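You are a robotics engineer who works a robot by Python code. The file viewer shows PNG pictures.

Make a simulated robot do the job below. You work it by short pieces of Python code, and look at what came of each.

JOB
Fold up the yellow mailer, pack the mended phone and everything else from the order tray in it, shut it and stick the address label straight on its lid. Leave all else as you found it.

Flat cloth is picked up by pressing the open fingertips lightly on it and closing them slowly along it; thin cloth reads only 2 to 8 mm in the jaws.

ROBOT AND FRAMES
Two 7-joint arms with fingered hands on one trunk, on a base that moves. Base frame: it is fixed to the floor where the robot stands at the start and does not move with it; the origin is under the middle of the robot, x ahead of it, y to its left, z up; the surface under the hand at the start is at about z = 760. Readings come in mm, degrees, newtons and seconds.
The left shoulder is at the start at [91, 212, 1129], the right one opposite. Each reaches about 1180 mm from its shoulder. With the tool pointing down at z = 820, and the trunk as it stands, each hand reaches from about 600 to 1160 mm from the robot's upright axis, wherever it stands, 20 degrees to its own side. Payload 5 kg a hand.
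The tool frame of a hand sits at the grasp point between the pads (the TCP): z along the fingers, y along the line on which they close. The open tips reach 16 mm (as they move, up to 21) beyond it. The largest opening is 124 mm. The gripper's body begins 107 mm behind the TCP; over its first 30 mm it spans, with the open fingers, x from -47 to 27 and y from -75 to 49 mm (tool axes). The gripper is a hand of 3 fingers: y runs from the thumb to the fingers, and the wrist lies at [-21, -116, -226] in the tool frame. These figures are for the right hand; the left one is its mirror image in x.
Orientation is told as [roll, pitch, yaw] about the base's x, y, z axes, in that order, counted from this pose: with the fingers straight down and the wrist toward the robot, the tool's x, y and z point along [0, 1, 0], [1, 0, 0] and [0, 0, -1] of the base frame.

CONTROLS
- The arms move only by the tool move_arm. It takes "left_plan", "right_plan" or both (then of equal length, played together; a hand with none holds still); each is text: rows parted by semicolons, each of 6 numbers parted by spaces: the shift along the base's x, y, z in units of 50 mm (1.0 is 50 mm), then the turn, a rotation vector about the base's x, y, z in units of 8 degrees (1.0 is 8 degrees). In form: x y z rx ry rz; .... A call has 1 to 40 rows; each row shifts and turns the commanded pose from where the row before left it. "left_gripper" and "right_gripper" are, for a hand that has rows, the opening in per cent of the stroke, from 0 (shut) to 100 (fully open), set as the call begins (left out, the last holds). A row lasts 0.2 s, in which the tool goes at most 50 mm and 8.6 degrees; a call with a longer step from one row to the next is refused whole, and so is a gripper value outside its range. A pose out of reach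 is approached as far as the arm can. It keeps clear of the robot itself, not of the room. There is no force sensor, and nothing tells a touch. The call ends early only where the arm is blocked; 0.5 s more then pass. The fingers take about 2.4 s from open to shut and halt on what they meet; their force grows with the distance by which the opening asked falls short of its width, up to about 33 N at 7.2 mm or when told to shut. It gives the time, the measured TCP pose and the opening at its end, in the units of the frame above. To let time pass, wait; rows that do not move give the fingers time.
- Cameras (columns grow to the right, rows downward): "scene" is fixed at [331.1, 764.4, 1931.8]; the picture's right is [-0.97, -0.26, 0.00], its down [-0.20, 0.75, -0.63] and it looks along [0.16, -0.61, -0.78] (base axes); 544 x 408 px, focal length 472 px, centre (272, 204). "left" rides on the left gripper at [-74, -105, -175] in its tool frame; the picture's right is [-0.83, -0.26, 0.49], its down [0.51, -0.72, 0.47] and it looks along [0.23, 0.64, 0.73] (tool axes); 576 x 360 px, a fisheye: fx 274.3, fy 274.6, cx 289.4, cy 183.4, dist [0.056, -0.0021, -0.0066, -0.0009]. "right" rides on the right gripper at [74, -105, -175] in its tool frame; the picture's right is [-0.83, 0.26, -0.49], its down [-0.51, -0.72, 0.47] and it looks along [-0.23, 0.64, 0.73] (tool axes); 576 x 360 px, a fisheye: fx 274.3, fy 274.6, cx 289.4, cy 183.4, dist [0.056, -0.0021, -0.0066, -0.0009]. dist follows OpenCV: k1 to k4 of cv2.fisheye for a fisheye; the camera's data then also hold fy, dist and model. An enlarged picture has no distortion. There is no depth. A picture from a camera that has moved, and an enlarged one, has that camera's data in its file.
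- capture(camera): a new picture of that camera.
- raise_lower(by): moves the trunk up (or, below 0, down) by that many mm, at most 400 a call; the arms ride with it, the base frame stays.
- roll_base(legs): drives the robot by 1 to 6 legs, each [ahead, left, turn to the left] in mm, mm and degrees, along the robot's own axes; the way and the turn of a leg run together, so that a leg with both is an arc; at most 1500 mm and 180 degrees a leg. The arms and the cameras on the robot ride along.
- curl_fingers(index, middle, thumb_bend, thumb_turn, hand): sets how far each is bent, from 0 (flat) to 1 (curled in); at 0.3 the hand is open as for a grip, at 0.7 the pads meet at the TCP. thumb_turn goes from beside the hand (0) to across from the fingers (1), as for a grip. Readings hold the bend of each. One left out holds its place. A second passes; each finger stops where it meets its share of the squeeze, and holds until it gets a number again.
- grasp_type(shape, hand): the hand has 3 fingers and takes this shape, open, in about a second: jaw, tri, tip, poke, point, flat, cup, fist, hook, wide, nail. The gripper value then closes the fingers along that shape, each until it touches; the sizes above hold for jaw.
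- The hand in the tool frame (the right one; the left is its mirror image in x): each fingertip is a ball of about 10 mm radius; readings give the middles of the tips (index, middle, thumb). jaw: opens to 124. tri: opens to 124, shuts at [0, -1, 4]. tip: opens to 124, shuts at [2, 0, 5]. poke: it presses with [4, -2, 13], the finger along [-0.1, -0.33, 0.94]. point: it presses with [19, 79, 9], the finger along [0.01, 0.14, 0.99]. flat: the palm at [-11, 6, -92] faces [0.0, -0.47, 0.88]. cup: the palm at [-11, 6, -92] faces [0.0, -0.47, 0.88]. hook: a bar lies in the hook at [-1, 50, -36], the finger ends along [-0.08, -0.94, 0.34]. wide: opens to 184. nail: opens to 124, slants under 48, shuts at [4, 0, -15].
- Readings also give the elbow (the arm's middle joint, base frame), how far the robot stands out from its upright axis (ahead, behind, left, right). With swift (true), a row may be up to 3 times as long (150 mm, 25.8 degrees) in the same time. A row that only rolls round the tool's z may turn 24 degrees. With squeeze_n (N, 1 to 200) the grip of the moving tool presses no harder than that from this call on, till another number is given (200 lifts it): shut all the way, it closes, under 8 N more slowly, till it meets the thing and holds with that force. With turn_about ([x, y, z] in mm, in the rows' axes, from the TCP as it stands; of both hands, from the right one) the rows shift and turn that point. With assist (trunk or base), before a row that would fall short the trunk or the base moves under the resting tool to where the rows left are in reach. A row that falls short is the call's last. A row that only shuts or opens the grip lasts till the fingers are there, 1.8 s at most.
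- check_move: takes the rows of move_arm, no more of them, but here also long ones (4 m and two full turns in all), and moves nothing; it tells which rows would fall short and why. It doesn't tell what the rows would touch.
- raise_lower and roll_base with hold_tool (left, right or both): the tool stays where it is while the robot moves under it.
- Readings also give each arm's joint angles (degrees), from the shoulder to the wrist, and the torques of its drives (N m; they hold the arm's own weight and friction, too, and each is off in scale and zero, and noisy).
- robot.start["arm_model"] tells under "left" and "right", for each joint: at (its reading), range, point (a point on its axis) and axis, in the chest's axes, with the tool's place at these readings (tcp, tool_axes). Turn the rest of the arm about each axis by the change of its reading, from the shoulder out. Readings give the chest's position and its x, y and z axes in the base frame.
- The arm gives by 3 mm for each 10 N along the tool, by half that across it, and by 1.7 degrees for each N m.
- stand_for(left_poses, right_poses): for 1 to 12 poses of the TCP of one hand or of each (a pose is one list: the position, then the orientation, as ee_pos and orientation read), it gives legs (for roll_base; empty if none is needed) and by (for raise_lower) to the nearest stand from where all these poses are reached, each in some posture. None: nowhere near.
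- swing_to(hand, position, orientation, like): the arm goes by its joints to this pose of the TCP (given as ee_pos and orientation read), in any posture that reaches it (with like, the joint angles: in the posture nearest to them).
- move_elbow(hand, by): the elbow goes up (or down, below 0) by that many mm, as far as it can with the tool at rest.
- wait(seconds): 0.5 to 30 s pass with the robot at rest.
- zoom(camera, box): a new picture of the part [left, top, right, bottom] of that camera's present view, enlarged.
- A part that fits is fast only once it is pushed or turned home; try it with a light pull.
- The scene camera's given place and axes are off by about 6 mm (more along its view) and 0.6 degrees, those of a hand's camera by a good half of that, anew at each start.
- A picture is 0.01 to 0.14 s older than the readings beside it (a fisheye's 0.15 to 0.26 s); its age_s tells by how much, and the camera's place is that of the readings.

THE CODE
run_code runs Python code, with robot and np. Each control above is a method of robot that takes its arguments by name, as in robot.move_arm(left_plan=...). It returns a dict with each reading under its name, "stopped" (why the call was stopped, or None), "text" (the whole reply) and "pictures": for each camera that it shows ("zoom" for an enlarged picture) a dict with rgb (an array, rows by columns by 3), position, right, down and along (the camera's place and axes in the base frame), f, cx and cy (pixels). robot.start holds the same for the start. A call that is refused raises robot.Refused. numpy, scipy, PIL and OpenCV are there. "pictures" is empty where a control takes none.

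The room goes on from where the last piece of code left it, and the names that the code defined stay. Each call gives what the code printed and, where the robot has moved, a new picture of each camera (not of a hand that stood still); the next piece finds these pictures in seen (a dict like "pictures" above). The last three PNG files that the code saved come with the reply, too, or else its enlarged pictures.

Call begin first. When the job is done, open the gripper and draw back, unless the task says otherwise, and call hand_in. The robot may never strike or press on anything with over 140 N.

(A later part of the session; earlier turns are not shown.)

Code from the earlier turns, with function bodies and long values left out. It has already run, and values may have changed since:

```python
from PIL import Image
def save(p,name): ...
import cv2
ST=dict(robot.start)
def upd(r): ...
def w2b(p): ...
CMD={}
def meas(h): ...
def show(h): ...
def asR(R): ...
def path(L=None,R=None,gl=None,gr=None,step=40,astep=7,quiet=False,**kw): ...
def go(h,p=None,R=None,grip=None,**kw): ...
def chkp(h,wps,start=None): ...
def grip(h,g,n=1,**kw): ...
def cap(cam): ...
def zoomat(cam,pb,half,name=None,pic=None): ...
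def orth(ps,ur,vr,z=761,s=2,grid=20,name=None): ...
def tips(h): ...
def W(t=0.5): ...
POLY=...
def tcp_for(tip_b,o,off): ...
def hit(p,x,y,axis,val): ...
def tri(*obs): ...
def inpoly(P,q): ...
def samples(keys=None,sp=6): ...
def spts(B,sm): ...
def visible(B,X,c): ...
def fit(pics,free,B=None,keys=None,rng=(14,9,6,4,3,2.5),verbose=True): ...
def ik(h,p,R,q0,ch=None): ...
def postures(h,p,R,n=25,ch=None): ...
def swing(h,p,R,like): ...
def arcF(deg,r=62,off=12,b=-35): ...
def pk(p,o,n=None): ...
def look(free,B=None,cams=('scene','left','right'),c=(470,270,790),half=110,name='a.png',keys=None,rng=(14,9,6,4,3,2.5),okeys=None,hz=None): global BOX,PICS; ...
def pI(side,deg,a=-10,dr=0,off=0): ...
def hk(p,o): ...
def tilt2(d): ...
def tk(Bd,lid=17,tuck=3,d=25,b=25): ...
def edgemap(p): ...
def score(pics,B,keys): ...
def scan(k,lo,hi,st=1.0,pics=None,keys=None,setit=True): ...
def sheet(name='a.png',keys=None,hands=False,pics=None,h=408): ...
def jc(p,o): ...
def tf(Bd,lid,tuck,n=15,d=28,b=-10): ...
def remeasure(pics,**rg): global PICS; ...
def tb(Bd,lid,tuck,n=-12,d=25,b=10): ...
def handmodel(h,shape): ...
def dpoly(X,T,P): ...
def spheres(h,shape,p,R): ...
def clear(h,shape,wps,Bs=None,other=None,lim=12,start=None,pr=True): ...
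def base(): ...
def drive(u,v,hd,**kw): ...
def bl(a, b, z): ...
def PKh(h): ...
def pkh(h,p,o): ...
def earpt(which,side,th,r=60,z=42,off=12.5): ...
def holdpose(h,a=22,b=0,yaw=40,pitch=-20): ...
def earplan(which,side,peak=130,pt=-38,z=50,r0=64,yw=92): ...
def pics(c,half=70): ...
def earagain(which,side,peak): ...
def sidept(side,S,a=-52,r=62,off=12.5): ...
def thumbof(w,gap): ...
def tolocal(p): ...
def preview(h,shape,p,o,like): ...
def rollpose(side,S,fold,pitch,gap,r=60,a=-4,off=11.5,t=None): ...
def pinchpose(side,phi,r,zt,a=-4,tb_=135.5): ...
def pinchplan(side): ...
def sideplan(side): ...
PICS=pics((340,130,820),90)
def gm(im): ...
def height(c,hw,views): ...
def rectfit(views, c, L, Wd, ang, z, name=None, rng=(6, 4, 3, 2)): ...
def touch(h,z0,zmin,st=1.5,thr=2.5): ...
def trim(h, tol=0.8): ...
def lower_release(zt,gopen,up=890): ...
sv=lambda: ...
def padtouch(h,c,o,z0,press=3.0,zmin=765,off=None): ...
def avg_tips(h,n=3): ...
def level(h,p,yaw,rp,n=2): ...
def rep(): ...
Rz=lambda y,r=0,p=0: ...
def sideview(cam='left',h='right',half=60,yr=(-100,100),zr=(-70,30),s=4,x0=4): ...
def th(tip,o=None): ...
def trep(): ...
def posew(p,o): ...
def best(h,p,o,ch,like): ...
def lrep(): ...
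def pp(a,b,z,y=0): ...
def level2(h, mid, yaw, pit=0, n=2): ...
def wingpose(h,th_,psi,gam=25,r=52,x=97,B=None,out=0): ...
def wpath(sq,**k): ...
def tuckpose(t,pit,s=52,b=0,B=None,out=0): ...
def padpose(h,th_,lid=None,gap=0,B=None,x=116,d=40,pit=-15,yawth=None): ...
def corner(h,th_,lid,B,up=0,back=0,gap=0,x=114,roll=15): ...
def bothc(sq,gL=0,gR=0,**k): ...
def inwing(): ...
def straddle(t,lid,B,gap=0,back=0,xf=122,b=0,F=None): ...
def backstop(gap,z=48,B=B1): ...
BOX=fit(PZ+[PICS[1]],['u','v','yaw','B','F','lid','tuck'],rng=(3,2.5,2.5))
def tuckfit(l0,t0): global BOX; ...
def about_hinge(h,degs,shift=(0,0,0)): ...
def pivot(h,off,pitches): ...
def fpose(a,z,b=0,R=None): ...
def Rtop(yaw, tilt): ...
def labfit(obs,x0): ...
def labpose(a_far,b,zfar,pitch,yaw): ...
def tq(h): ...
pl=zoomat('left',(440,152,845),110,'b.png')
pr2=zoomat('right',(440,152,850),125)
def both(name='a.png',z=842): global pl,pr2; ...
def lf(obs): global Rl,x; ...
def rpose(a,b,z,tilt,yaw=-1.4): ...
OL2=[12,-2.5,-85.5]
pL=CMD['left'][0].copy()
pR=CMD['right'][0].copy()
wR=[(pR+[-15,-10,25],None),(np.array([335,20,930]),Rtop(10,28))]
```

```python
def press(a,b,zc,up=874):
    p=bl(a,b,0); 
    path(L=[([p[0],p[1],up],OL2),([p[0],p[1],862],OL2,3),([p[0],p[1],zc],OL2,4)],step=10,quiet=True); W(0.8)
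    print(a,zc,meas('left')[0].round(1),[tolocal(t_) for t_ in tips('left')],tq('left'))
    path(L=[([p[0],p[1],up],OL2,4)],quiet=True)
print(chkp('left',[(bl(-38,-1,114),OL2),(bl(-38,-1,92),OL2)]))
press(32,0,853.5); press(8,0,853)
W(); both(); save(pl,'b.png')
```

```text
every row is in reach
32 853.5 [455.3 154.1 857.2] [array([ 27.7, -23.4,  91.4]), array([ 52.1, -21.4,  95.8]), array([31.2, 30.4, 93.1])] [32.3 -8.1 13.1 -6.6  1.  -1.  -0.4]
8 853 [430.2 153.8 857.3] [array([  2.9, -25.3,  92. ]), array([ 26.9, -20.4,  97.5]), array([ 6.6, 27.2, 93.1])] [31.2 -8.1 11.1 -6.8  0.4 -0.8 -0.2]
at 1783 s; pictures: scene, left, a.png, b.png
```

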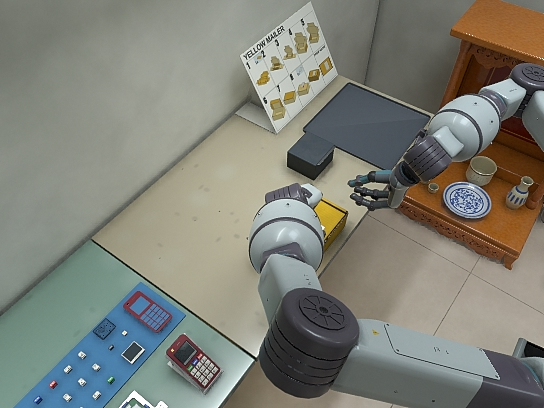

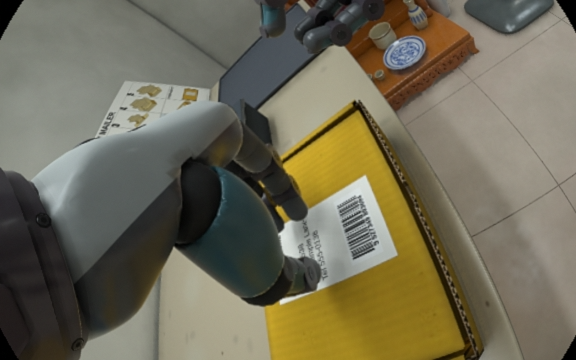

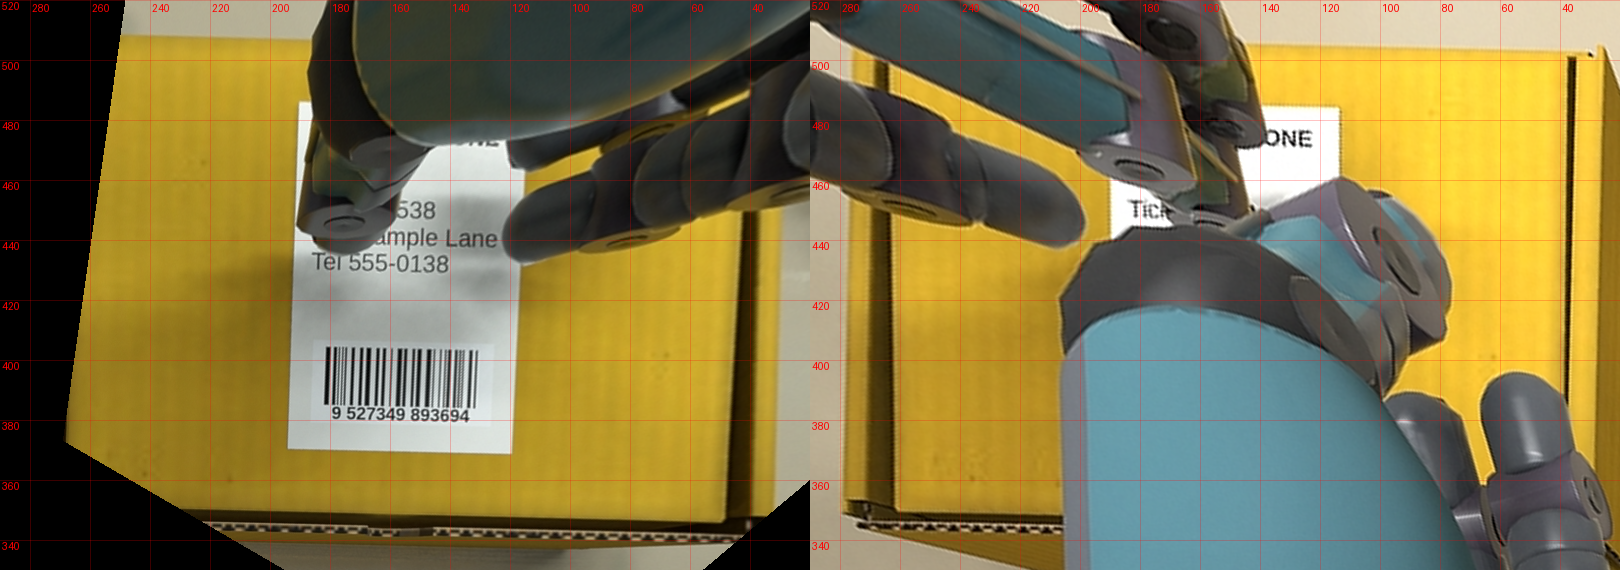

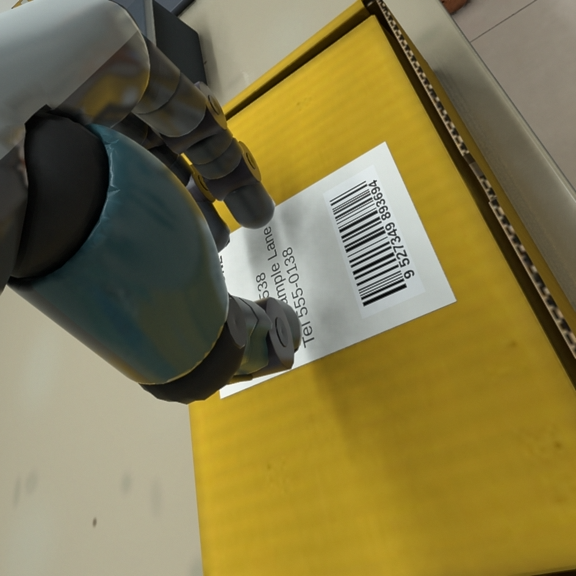

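```python
clear('left',26,[(bl(-38,0,114),OL2)],other=(20,),lim=80)
press(-16,0,852.5); press(-38,0,852)
OL2=[3,-2,-85.5]
grip('left',0,2,squeeze_n=10)
for a_,zc in ((-34,852),(4,853),(42,853.5)): press(a_,0,zc)
go('left',bl(52,30,175),[0,-5,-78],step=12,astep=4); W()
both(); save(pl,'b.png')
```

```text
clear left {'F': (34.4, 'itip', 0), 'B': (58.6, 'mtip', 0), 'lid': (18.2, 'itip', 0), 'tuck': (32.7, 'itip', 0), 'OTHER': (69.5, 'palm', 0)}
-16 852.5 [406.5 155.1 854.7] [array([-20.3, -24.7,  89.9]), array([  3.2, -19.7,  95. ]), array([-16.9,  29.9,  91.2])] [30.6 -8.6 12.  -6.3  1.1 -0.9 -0.4]
-38 852 [384.7 155.3 855.1] [array([-42.1, -25. ,  90.3]), array([-18.6, -20. ,  95.3]), array([-39.5,  29. ,  91.4])] [30.2 -8.2 11.6 -6.6  0.8 -1.  -0.4]
-34 852 [389.9 154.9 854. ] [array([-39.3,  -5.5,  88. ]), array([-15.8,   0.6,  91.3]), array([-32.8,   7.8,  90.6])] [31.6 -8.1 13.8 -5.3  0.9 -1.  -0.4]
4 853 [428.  154.2 855.3] [array([-1.1, -5.3, 89.3]), array([22.3,  0.7, 92.6]), array([ 5.6,  7.5, 92.4])] [33.6 -6.8 13.8 -7.4  0.6 -1.2 -0.5]
42 853.5 [465.3 154.  856. ] [array([36.1, -4.5, 90. ]), array([59.6,  1.5, 93.3]), array([43.4,  8.8, 93.2])] [32.7 -7.5 13.8 -6.6  1.1 -0.8 -0.5]
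left uvz [475.3 183.1 934.3] ori [  0.3  -4.9 -77.9] err [ 0.6  2.1 -0.7] gap 0.0 q [ 145.   34. -119.   88.  -41.   41.  132.] elb [ 156.  614. 1257.]
at 1809 s; pictures: scene, left, a.png, b.png
```

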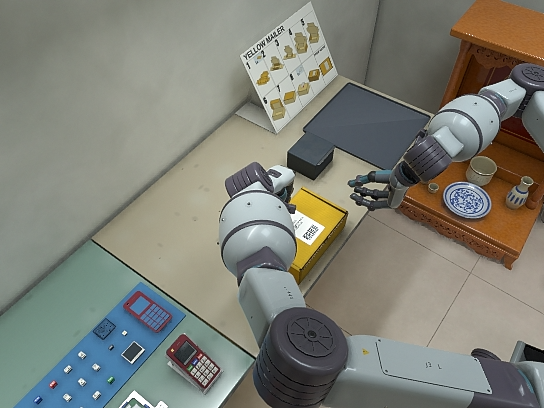

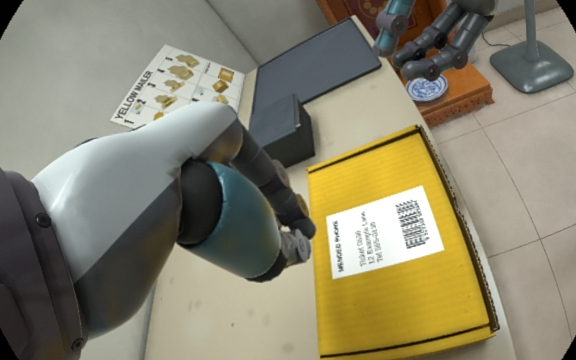

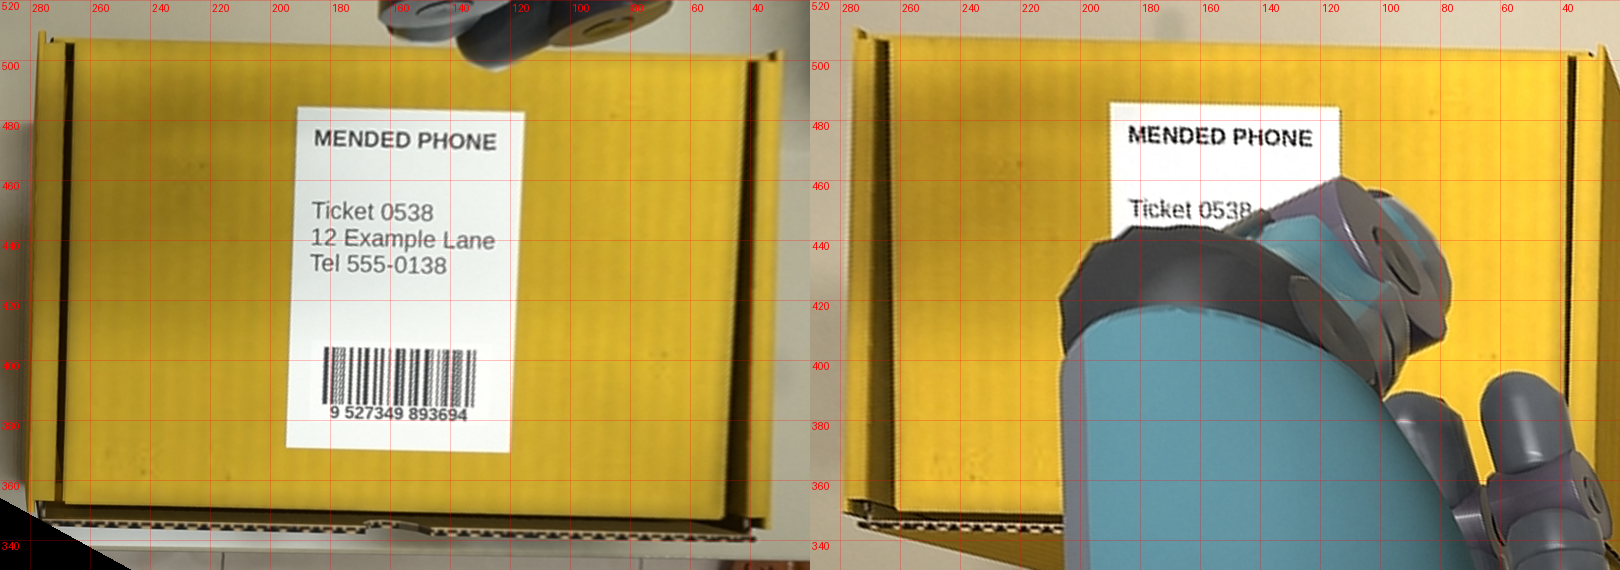

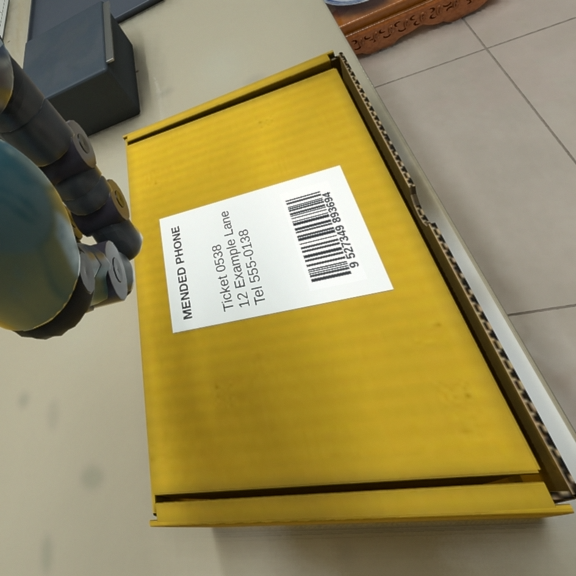

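```python
old=list(PICS)
ims=[]
for p_ in old: ims.append(orth([p_],(320,400),(90,220),z=843,s=4,grid=0))
now=zoomat('left',bl(-76,0,82),35)
ims.append(orth([now],(320,400),(90,220),z=843,s=4,grid=0))
print([p_.get('cam') for p_ in old])
Image.fromarray(np.vstack([np.hstack(ims[:2]),np.hstack((ims[2:]+[np.zeros_like(ims[0])]*2)[:2])])).save('a.png'); save(now,'b.png')
print(POLY['F'])
```

```text
['scene', 'left', 'right']
[(-78, -120.7), (-78, 120.7), (-157.5, 120.7), (-157.5, -120.7)]
at 1809 s; pictures: a.png, b.png
```

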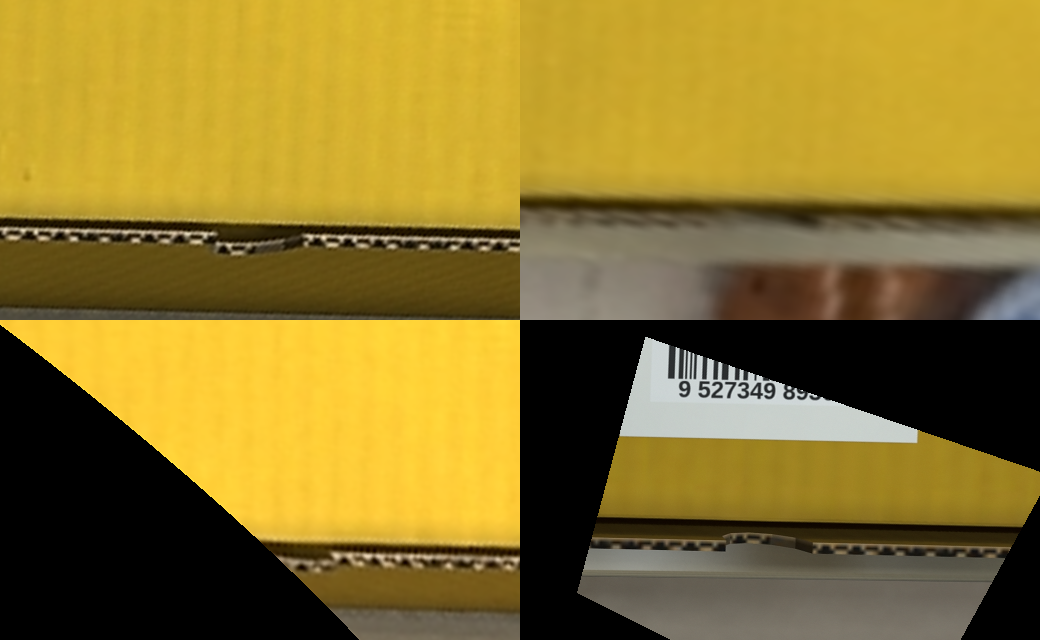

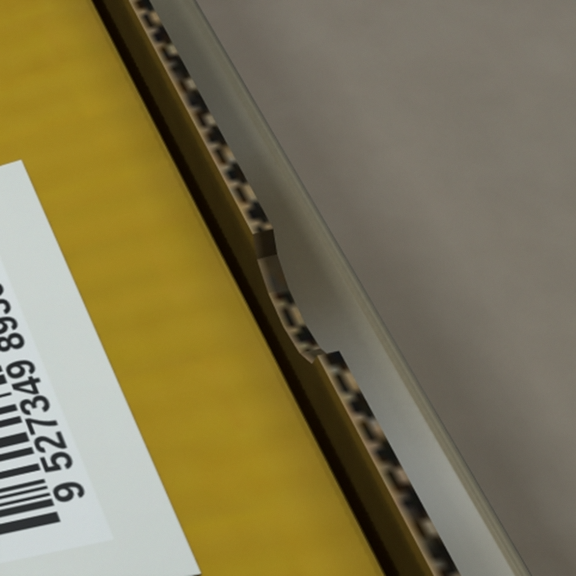

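```python
go('left',bl(52,120,190),[-10,-10,-70],step=20,astep=4); W()
B_old=dict(BOX)
look(['u','v','yaw','lid','F','B'],c=(425,152,810),half=70,name='a.png',rng=(5,4,3,2.5),hz=110)
print({k:BOX[k] for k in('u','v','yaw','lid','F','B')},{k:B_old[k] for k in('u','v','yaw','lid','F','B')})
xl,im1=rectfit([PICS[1]],(428,152),114.4,76.4,-1.4,839.5); print('label left',xl.round(2))
xb,im2=rectfit([PICS[1]],(428,152),154,225,-1.4,839.5); print('lid left',xb.round(2))
Image.fromarray(np.hstack([im1,im2])).save('b.png')
```

```text
left uvz [477.1 273.  949.5] ori [ -9.8 -10.1 -70.2] err [ 0.2  1.9 -0.5] gap 0.0 q [ 142.   43. -115.   86.  -34.   48.  130.] elb [ 120.  677. 1224.]
fit {'u': 422.0, 'v': 152.4, 'yaw': -1.4, 'lid': 92.6, 'F': 89.7, 'B': 88.8} n 1521 med 0.63
{'u': 421.97, 'v': 152.36, 'yaw': -1.38, 'lid': 92.64, 'F': 89.72, 'B': 88.76} {'u': 422.06, 'v': 152.36, 'yaw': -1.39, 'lid': 92.25, 'F': 89.44, 'B': 88.71}
label left [426.4 153.6 114.7  75.9  -2.5]
lid left [426.7 155.8 156.2 226.   -1.5]
at 1811 s; pictures: scene, left, a.png, b.png
```

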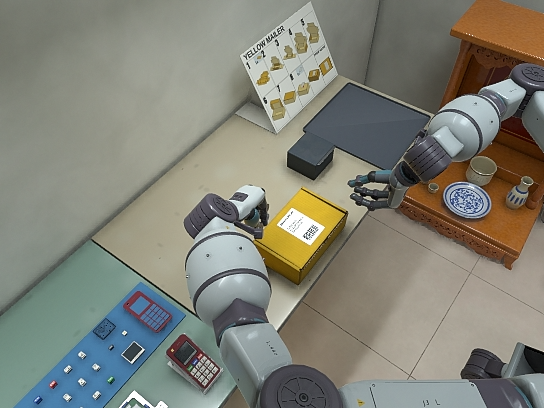

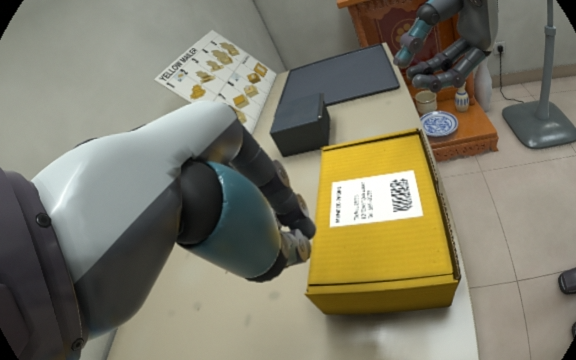

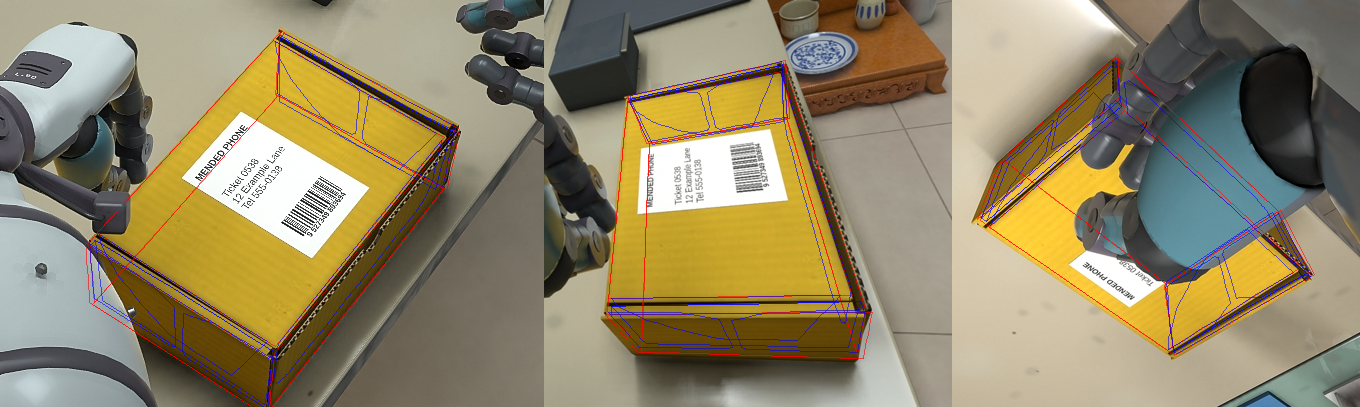

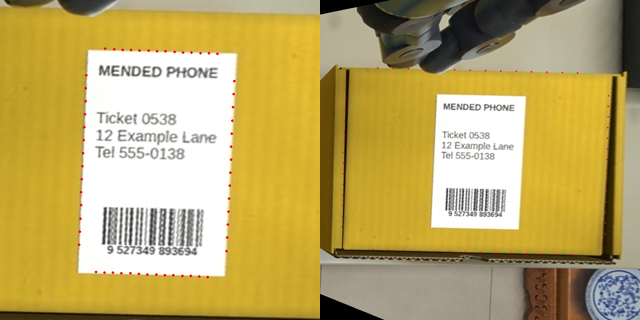

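```python
PTL=np.array([-18.9,76.7,-0.2]); Rp=Rz(-75,0,-18)
def lp(a,b,z): return (tcp_for(bl(a,b,z),Rp,PTL),Rp)
print(lp(20,0,91)[0], chkp('left',[lp(20,20,150),lp(20,0,110),lp(20,0,86)]))
upd(robot.grasp_type(shape='point',hand='left'))
path(L=[lp(20,20,150),lp(20,-8,105)],step=15,astep=4); W()
print([tolocal(t_) for t_ in tips('left')])
both(); save(pl,'b.png')
```

```text
[441.4 227.2 827.1] every row is in reach
left uvz [444.8 220.5 839.2] ori [  0.  -18.  -75.1] err [ 3.6  1.4 -1.9] gap 119.0 q [ 131.   46. -113.   97.  -39.   29.  120.] elb [ 117.  694. 1157.]
[array([ 23.3,  -7. , 103.5]), array([ 26.5, 100.5, 143.2]), array([  6.2,  38.6, 121.4])]
at 1815 s; pictures: scene, left, a.png, b.png
```

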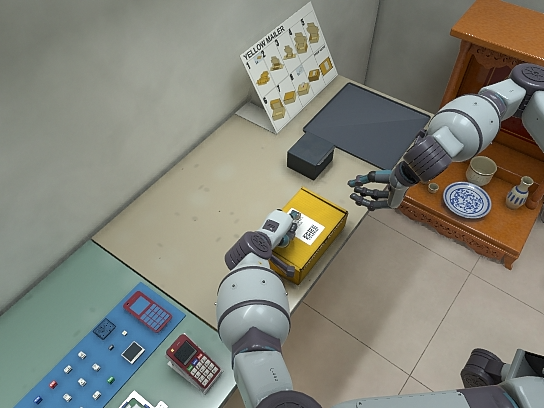

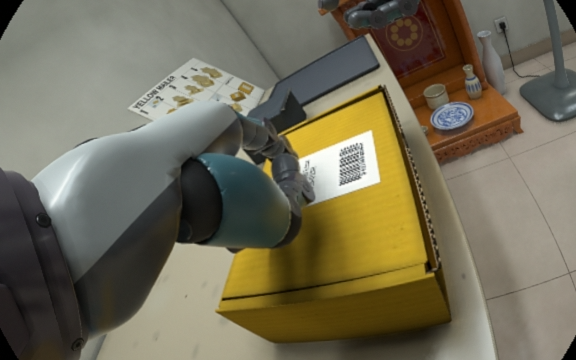

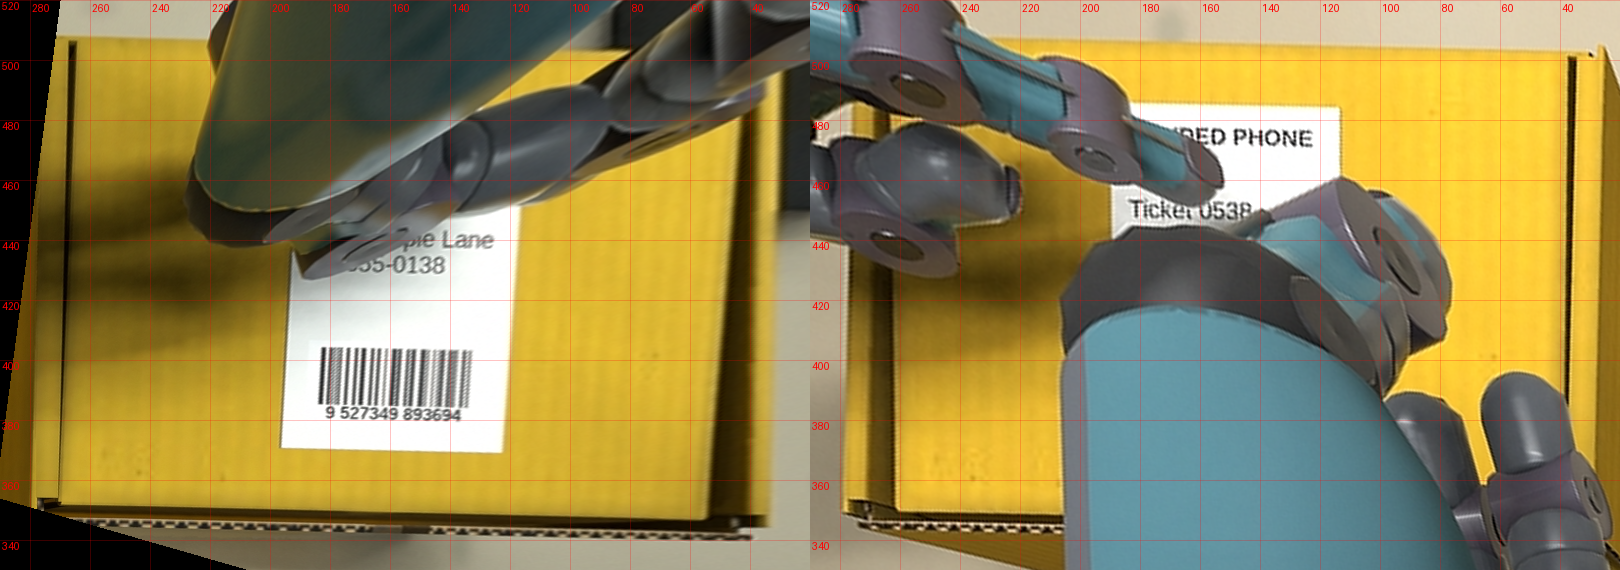

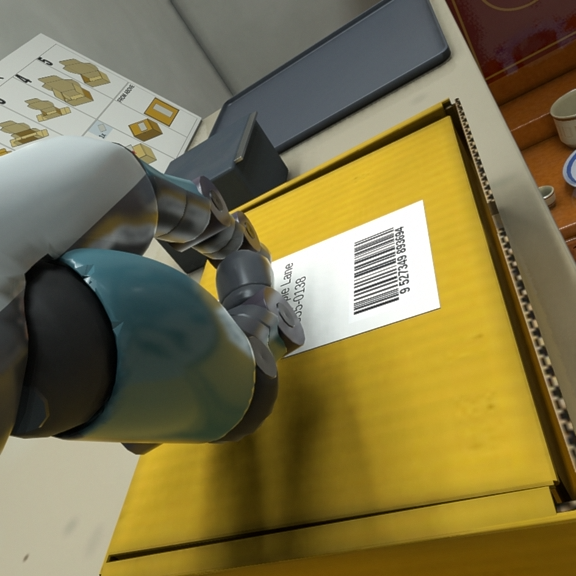

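```python
def lab_vs_box():
    p_=zoomat('scene',(425,152,835),62); q_=zoomat('right',(440,152,845),110)
    return p_,q_
path(L=[lp(3,4,105),lp(3,4,88)+(5,)],step=8); W(); print([tolocal(t_) for t_ in tips('left')],tq('left'))
s0,q0_=lab_vs_box()
path(L=[lp(3,-5,88)+(6,)],step=8); W(); print([tolocal(t_) for t_ in tips('left')],tq('left'))
s1,q1_=lab_vs_box()
Image.fromarray(np.hstack([orth([p_],(330,520),(20,290),z=840,s=3,grid=20) for p_ in (s0,s1)])).save('a.png')
Image.fromarray(np.hstack([orth([p_],(330,520),(20,290),z=841,s=3,grid=20) for p_ in (q0_,q1_)])).save('b.png')
```

```text
left uvz [426.2 233.1 825.4] ori [  0.  -18.  -75.2] err [1.8 1.5 1.3] gap 0.0 q [ 130.   48. -113.   99.  -39.   27.  119.] elb [ 103.  709. 1146.]
[array([ 4.6,  5.2, 89.3]), array([  7.6, 112.6, 129. ]), array([-12.7,  50.7, 107.1])] [32.5 -5.8 17.3 -3.1  1.8 -1.2 -0.2]
left uvz [424.6 225.1 824.3] ori [  0.2 -18.  -75.1] err [0.4 2.5 0.2] gap 0.0 q [ 130.   47. -114.   99.  -40.   26.  119.] elb [ 107.  704. 1151.]
[array([ 3.1, -3. , 88.4]), array([  6.1, 104.4, 128.1]), array([-14.1,  42.6, 106.2])] [33.2 -6.9 17.2 -4.   1.7 -1.2 -0.2]
at 1820 s; pictures: scene, left, a.png, b.png
```

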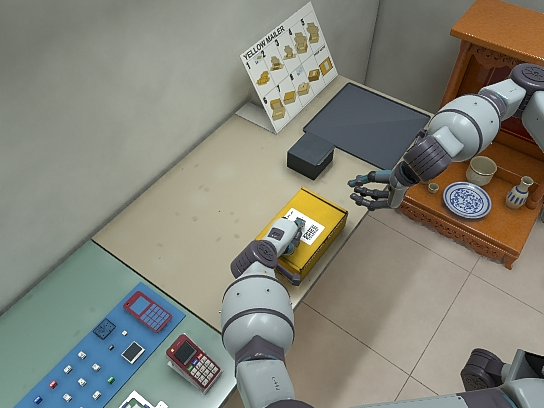

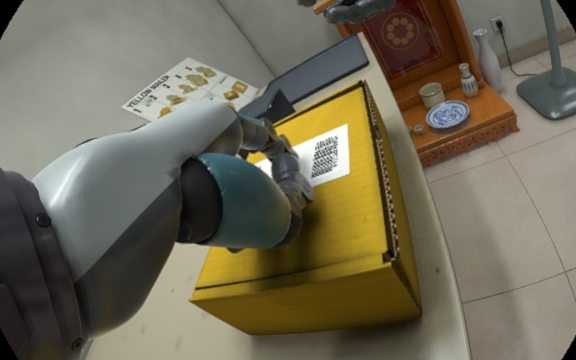

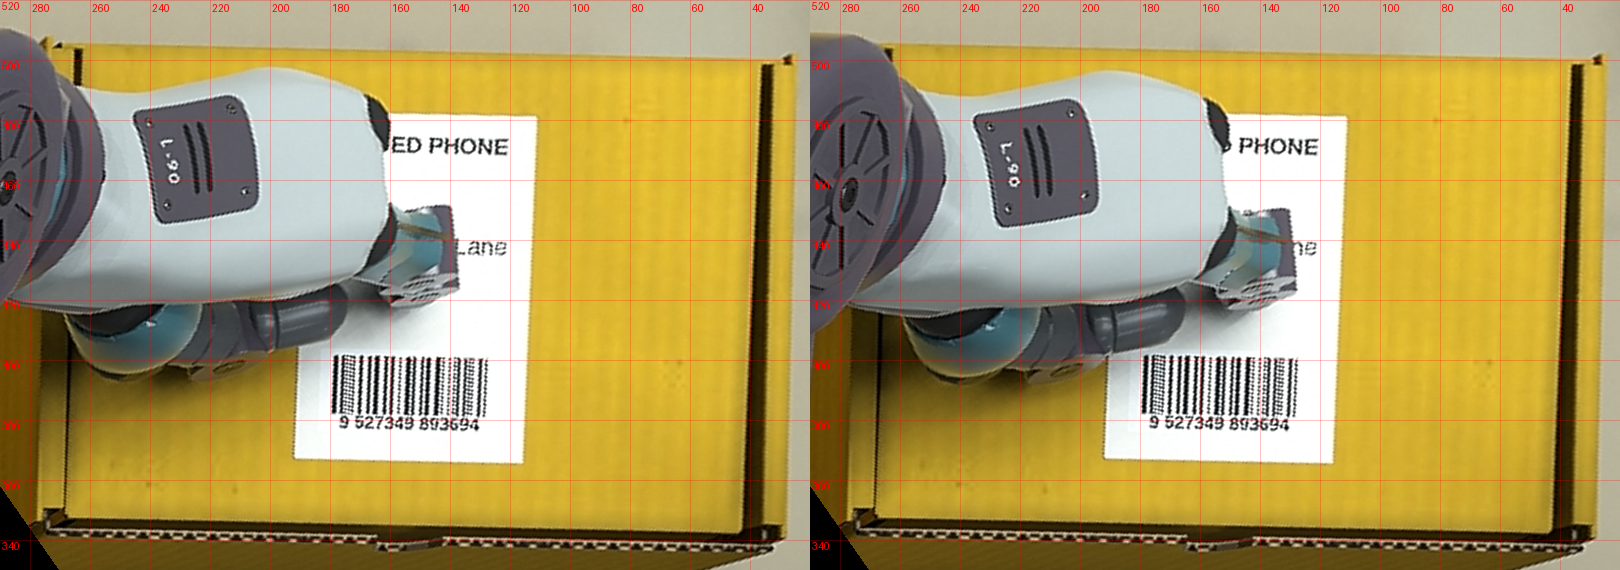

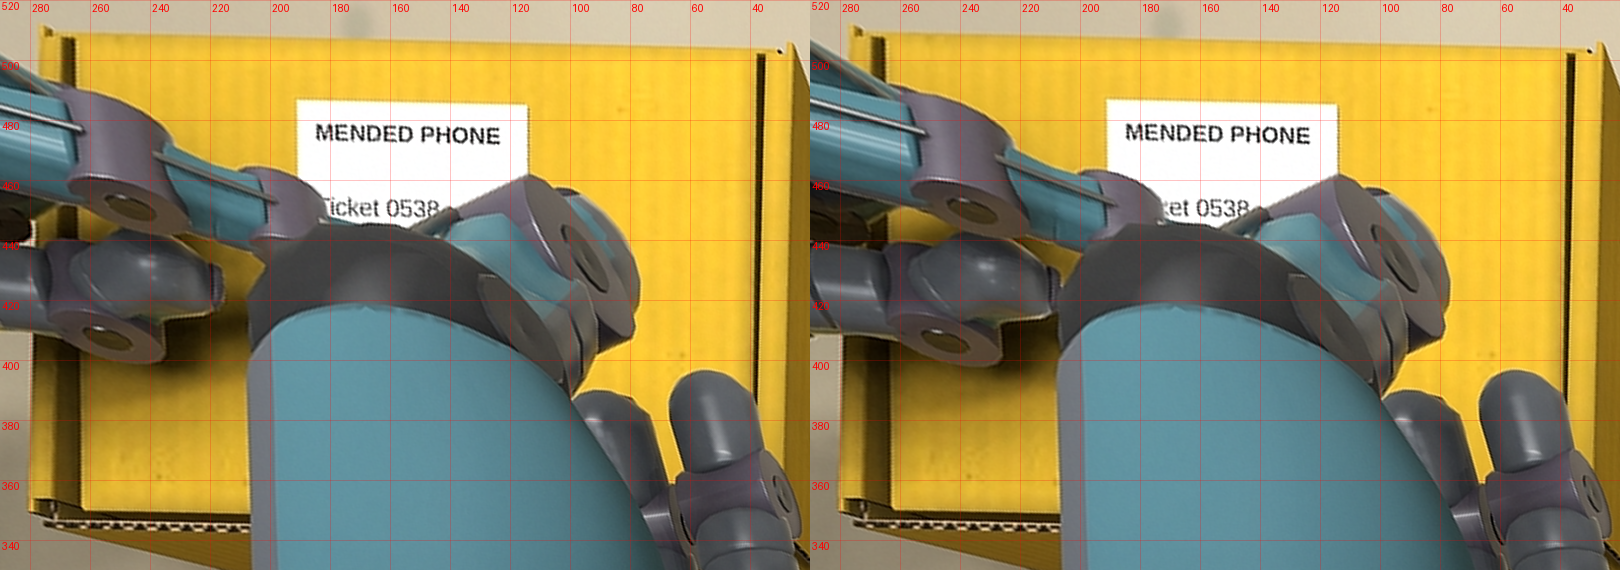

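```python
print(ST['left_fingertips'][0])
path(L=[lp(3,-5,83.5)+(4,)],step=8); W(); print(ST['left_fingertips'][0],[tolocal(t_) for t_ in tips('left')],tq('left'))
s0,q0_=lab_vs_box()
path(L=[lp(3,4,83.5)+(6,)],step=8); W(); print(ST['left_fingertips'][0],[tolocal(t_) for t_ in tips('left')],tq('left'))
s1,q1_=lab_vs_box()
Image.fromarray(np.hstack([orth([p_],(330,520),(20,290),z=840,s=3,grid=20) for p_ in (s0,s1)])).save('a.png')
Image.fromarray(np.hstack([orth([p_],(330,520),(20,290),z=841,s=3,grid=20) for p_ in (q0_,q1_)])).save('b.png')
```

```text
[-19.1, 77.2, -0.2]
left uvz [425.  224.6 821.5] ori [  0.1 -18.4 -75.1] err [0.8 2.1 1.9] gap 0.0 q [ 130.   48. -113.   99.  -39.   26.  119.] elb [ 108.  706. 1146.]
[-19.2, 80.0, -0.9] [array([ 4.1, -6. , 88. ]), array([  6.6, 104.3, 125. ]), array([-13.7,  42.2, 103.8])] [31.3 -6.8 15.  -3.5  1.1 -0.8 -0.4]
left uvz [424.3 229.9 821.1] ori [  0.  -18.4 -75.1] err [-0.1 -1.6  1.5] gap 119.2 q [ 129.   48. -113.   99.  -39.   27.  118.] elb [ 104.  707. 1145.]
[-19.3, 77.3, 0.9] [array([ 2.2,  1.8, 85.3]), array([  5.6, 110.1, 125. ]), array([-14.8,  48.1, 103.7])] [30.2 -4.3 14.5 -4.4  0.6 -0.9 -0.5]
at 1824 s; pictures: scene, left, a.png, b.png
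```

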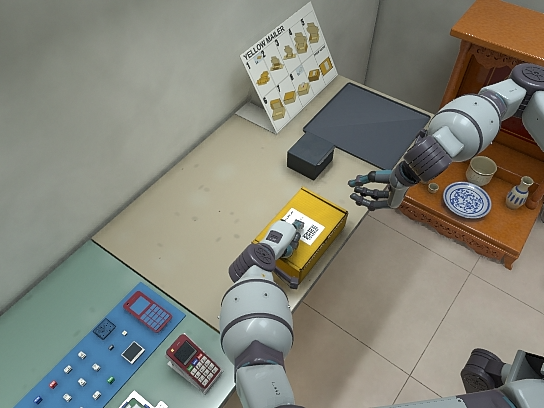

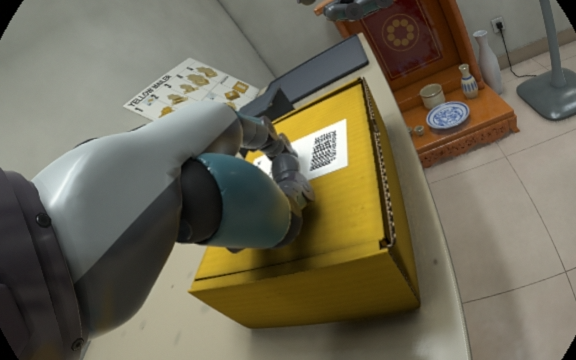

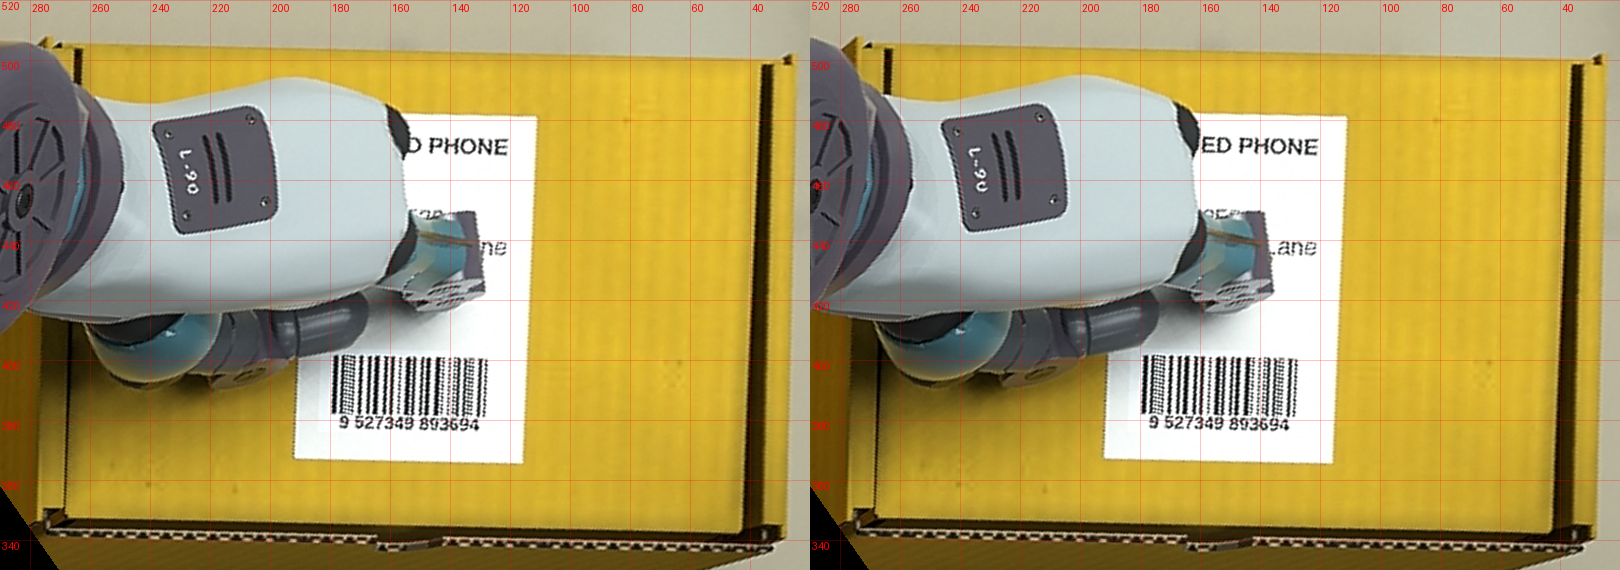

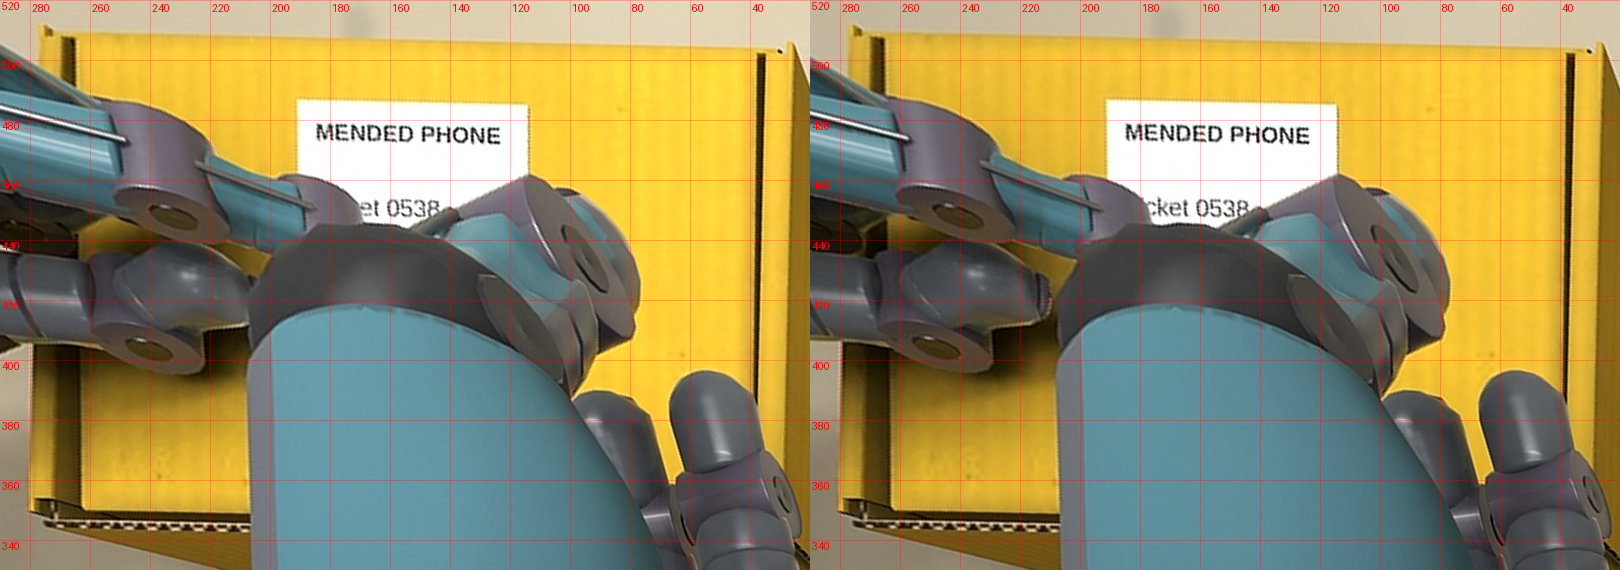

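```python
path(L=[lp(3,4,80.5)+(3,)],step=8,quiet=True); W(); print(ST['left_fingertips'][0],tolocal(tips('left')[0]),tq('left'))
path(L=[lp(3,13,80.5)+(7,)],step=8); W(); print(ST['left_fingertips'][0],[tolocal(t_) for t_ in tips('left')],tq('left'))
path(L=[lp(3,13,105)+(5,)],step=8,quiet=True); W()
s2,q2_=lab_vs_box()
def sh(pa,pb,ur,vr):
    a_=orth([pa],ur,vr,z=840,s=4,grid=0).astype(np.float32).mean(2); b_=orth([pb],ur,vr,z=840,s=4,grid=0).astype(np.float32).mean(2)
    return np.round(np.array(cv2.phaseCorrelate(a_,b_,cv2.createHanningWindow(a_.shape[::-1],cv2.CV_32F))[0])/4,2)
print('label',sh(s0,s2,(355,405),(105,165)),'box front',sh(s0,s2,(330,352),(130,180)),'box corner',sh(s0,s2,(480,515),(15,55)))
Image.fromarray(np.hstack([orth([p_],(330,520),(20,290),z=840,s=3,grid=20) for p_ in (s0,s2)])).save('a.png')
```

```text
[-19.7, 78.4, -0.5] [ 2.6  2.4 86.6] [29.1 -4.2 13.4 -5.   0.3 -0.4 -0.6]
left uvz [425.1 239.7 820.3] ori [  0.  -19.  -75.2] err [ 0.4 -0.8  3.7] gap 118.8 q [ 128.   49. -112.   99.  -38.   28.  116.] elb [  99.  712. 1136.]
[-19.0, 76.5, 0.7] [array([ 3. , 12.2, 84.6]), array([  6. , 119.9, 123.7]), array([-14.3,  57.7, 102.8])] [30.2 -3.5 12.7 -4.8  0.1 -0.3 -0.6]
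label [-0. -0.] box front [-0. -0.] box corner [-0. -0.]
at 1829 s; pictures: scene, left, a.png
```

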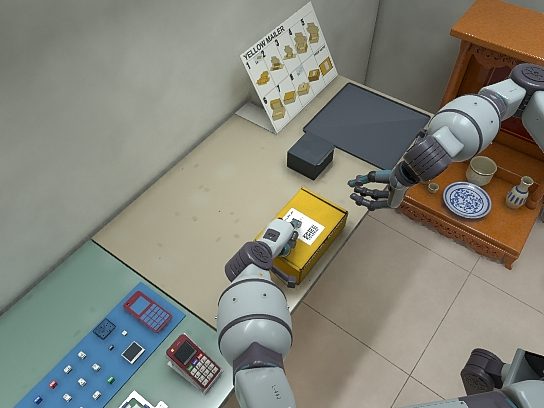

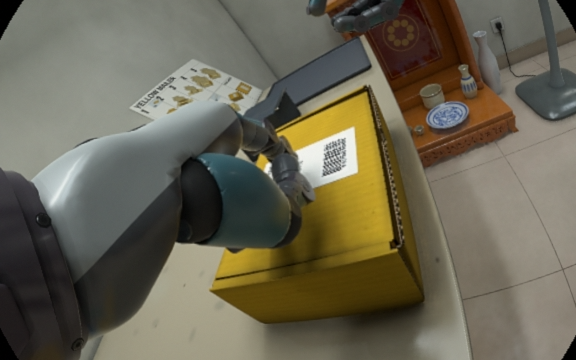

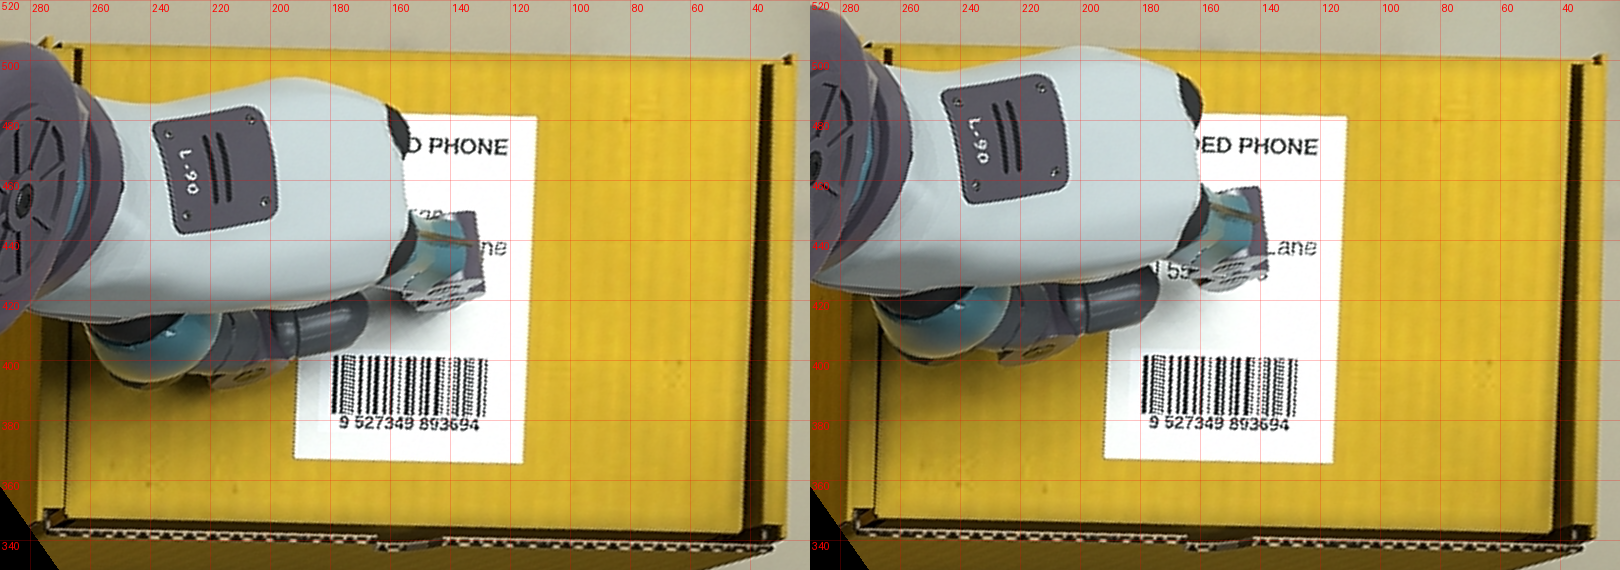

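```python
path(L=[lp(3,30,170)],step=15,quiet=True)
upd(robot.grasp_type(shape='jaw',hand='left'))
wl=[(np.array([420,330,990]),asR([-10,-10,-70])),(np.array([360,430,1010]),asR([-10,-10,-70]))]
wr=[(np.array([290,-60,990]),Rtop(10,35))]
print(chkp('left',wl),chkp('right',wr)); clear('left',100,wl,other=(20,),lim=60); clear('right',100,wr,lim=60)
path(L=wl,step=25,astep=4,gl=100); path(R=wr,step=25,astep=4); upd(robot.grasp_type(shape='jaw',hand='right')); grip('right',100,2); W(2)
show('left'); show('right')
look(['u','v','yaw','lid','F','B'],c=(425,152,810),half=62,name='a.png',rng=(5,4,3,2.5),hz=100)
sN=cap('scene'); s_start=robot.start['pictures']['scene']['rgb']
Image.fromarray(np.hstack([s_start,sN['rgb']])).resize((1904,714),Image.LANCZOS).save('b.png')
save(PICS[0],'c.png')
```

```text
every row is in reach every row is in reach
clear left {}
clear right {'F': (40.7, 'mtip', 0), 'lid': (48.0, 'mtip', 0), 'tuck': (49.3, 'mtip', 0), 'eFR': (41.8, 'mtip', 0), 'SR': (38.1, 'mtip', 0), 'tR': (41.3, 'mtip', 0), 'IR': (42.7, 'mtip', 0), 'wR': (53.0, 'mtip', 0)}
left uvz [ 358.7  431.8 1010.1] ori [-10.   -9.9 -70.1] err [-1.3  1.8  0.1] gap 118.1 q [ 151.   66. -115.  100.  -39.   60.  132.] elb [ -34.  796. 1214.]
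right uvz [288.  -59.3 990.3] ori [  -0.1   55.1 -170.2] err [-2.   0.7  0.3] gap 19.3 q [ 124.   64.  -77.  136.   83.  -90. -118.] elb [   5. -465. 1140.]
left uvz [ 358.9  432.2 1009.8] ori [-10.   -9.9 -70.1] err [-1.1  2.2 -0.2] gap 118.1 q [ 148.   66. -112.  100.  -40.   60.  132.] elb [ -30.  797. 1211.]
right uvz [286.6 -59.2 989.8] ori [  -0.1   55.2 -170.2] err [-3.4  0.8 -0.2] gap 123.7 q [ 124.   64.  -77.  136.   83.  -90. -118.] elb [   7. -461. 1141.]
fit {'u': 424.6, 'v': 152.2, 'yaw': -1.5, 'lid': 89.4, 'F': 88.7, 'B': 91.8} n 1539 med 0.62
at 1840 s; pictures: scene, right, left, a.png, b.png, c.png
```

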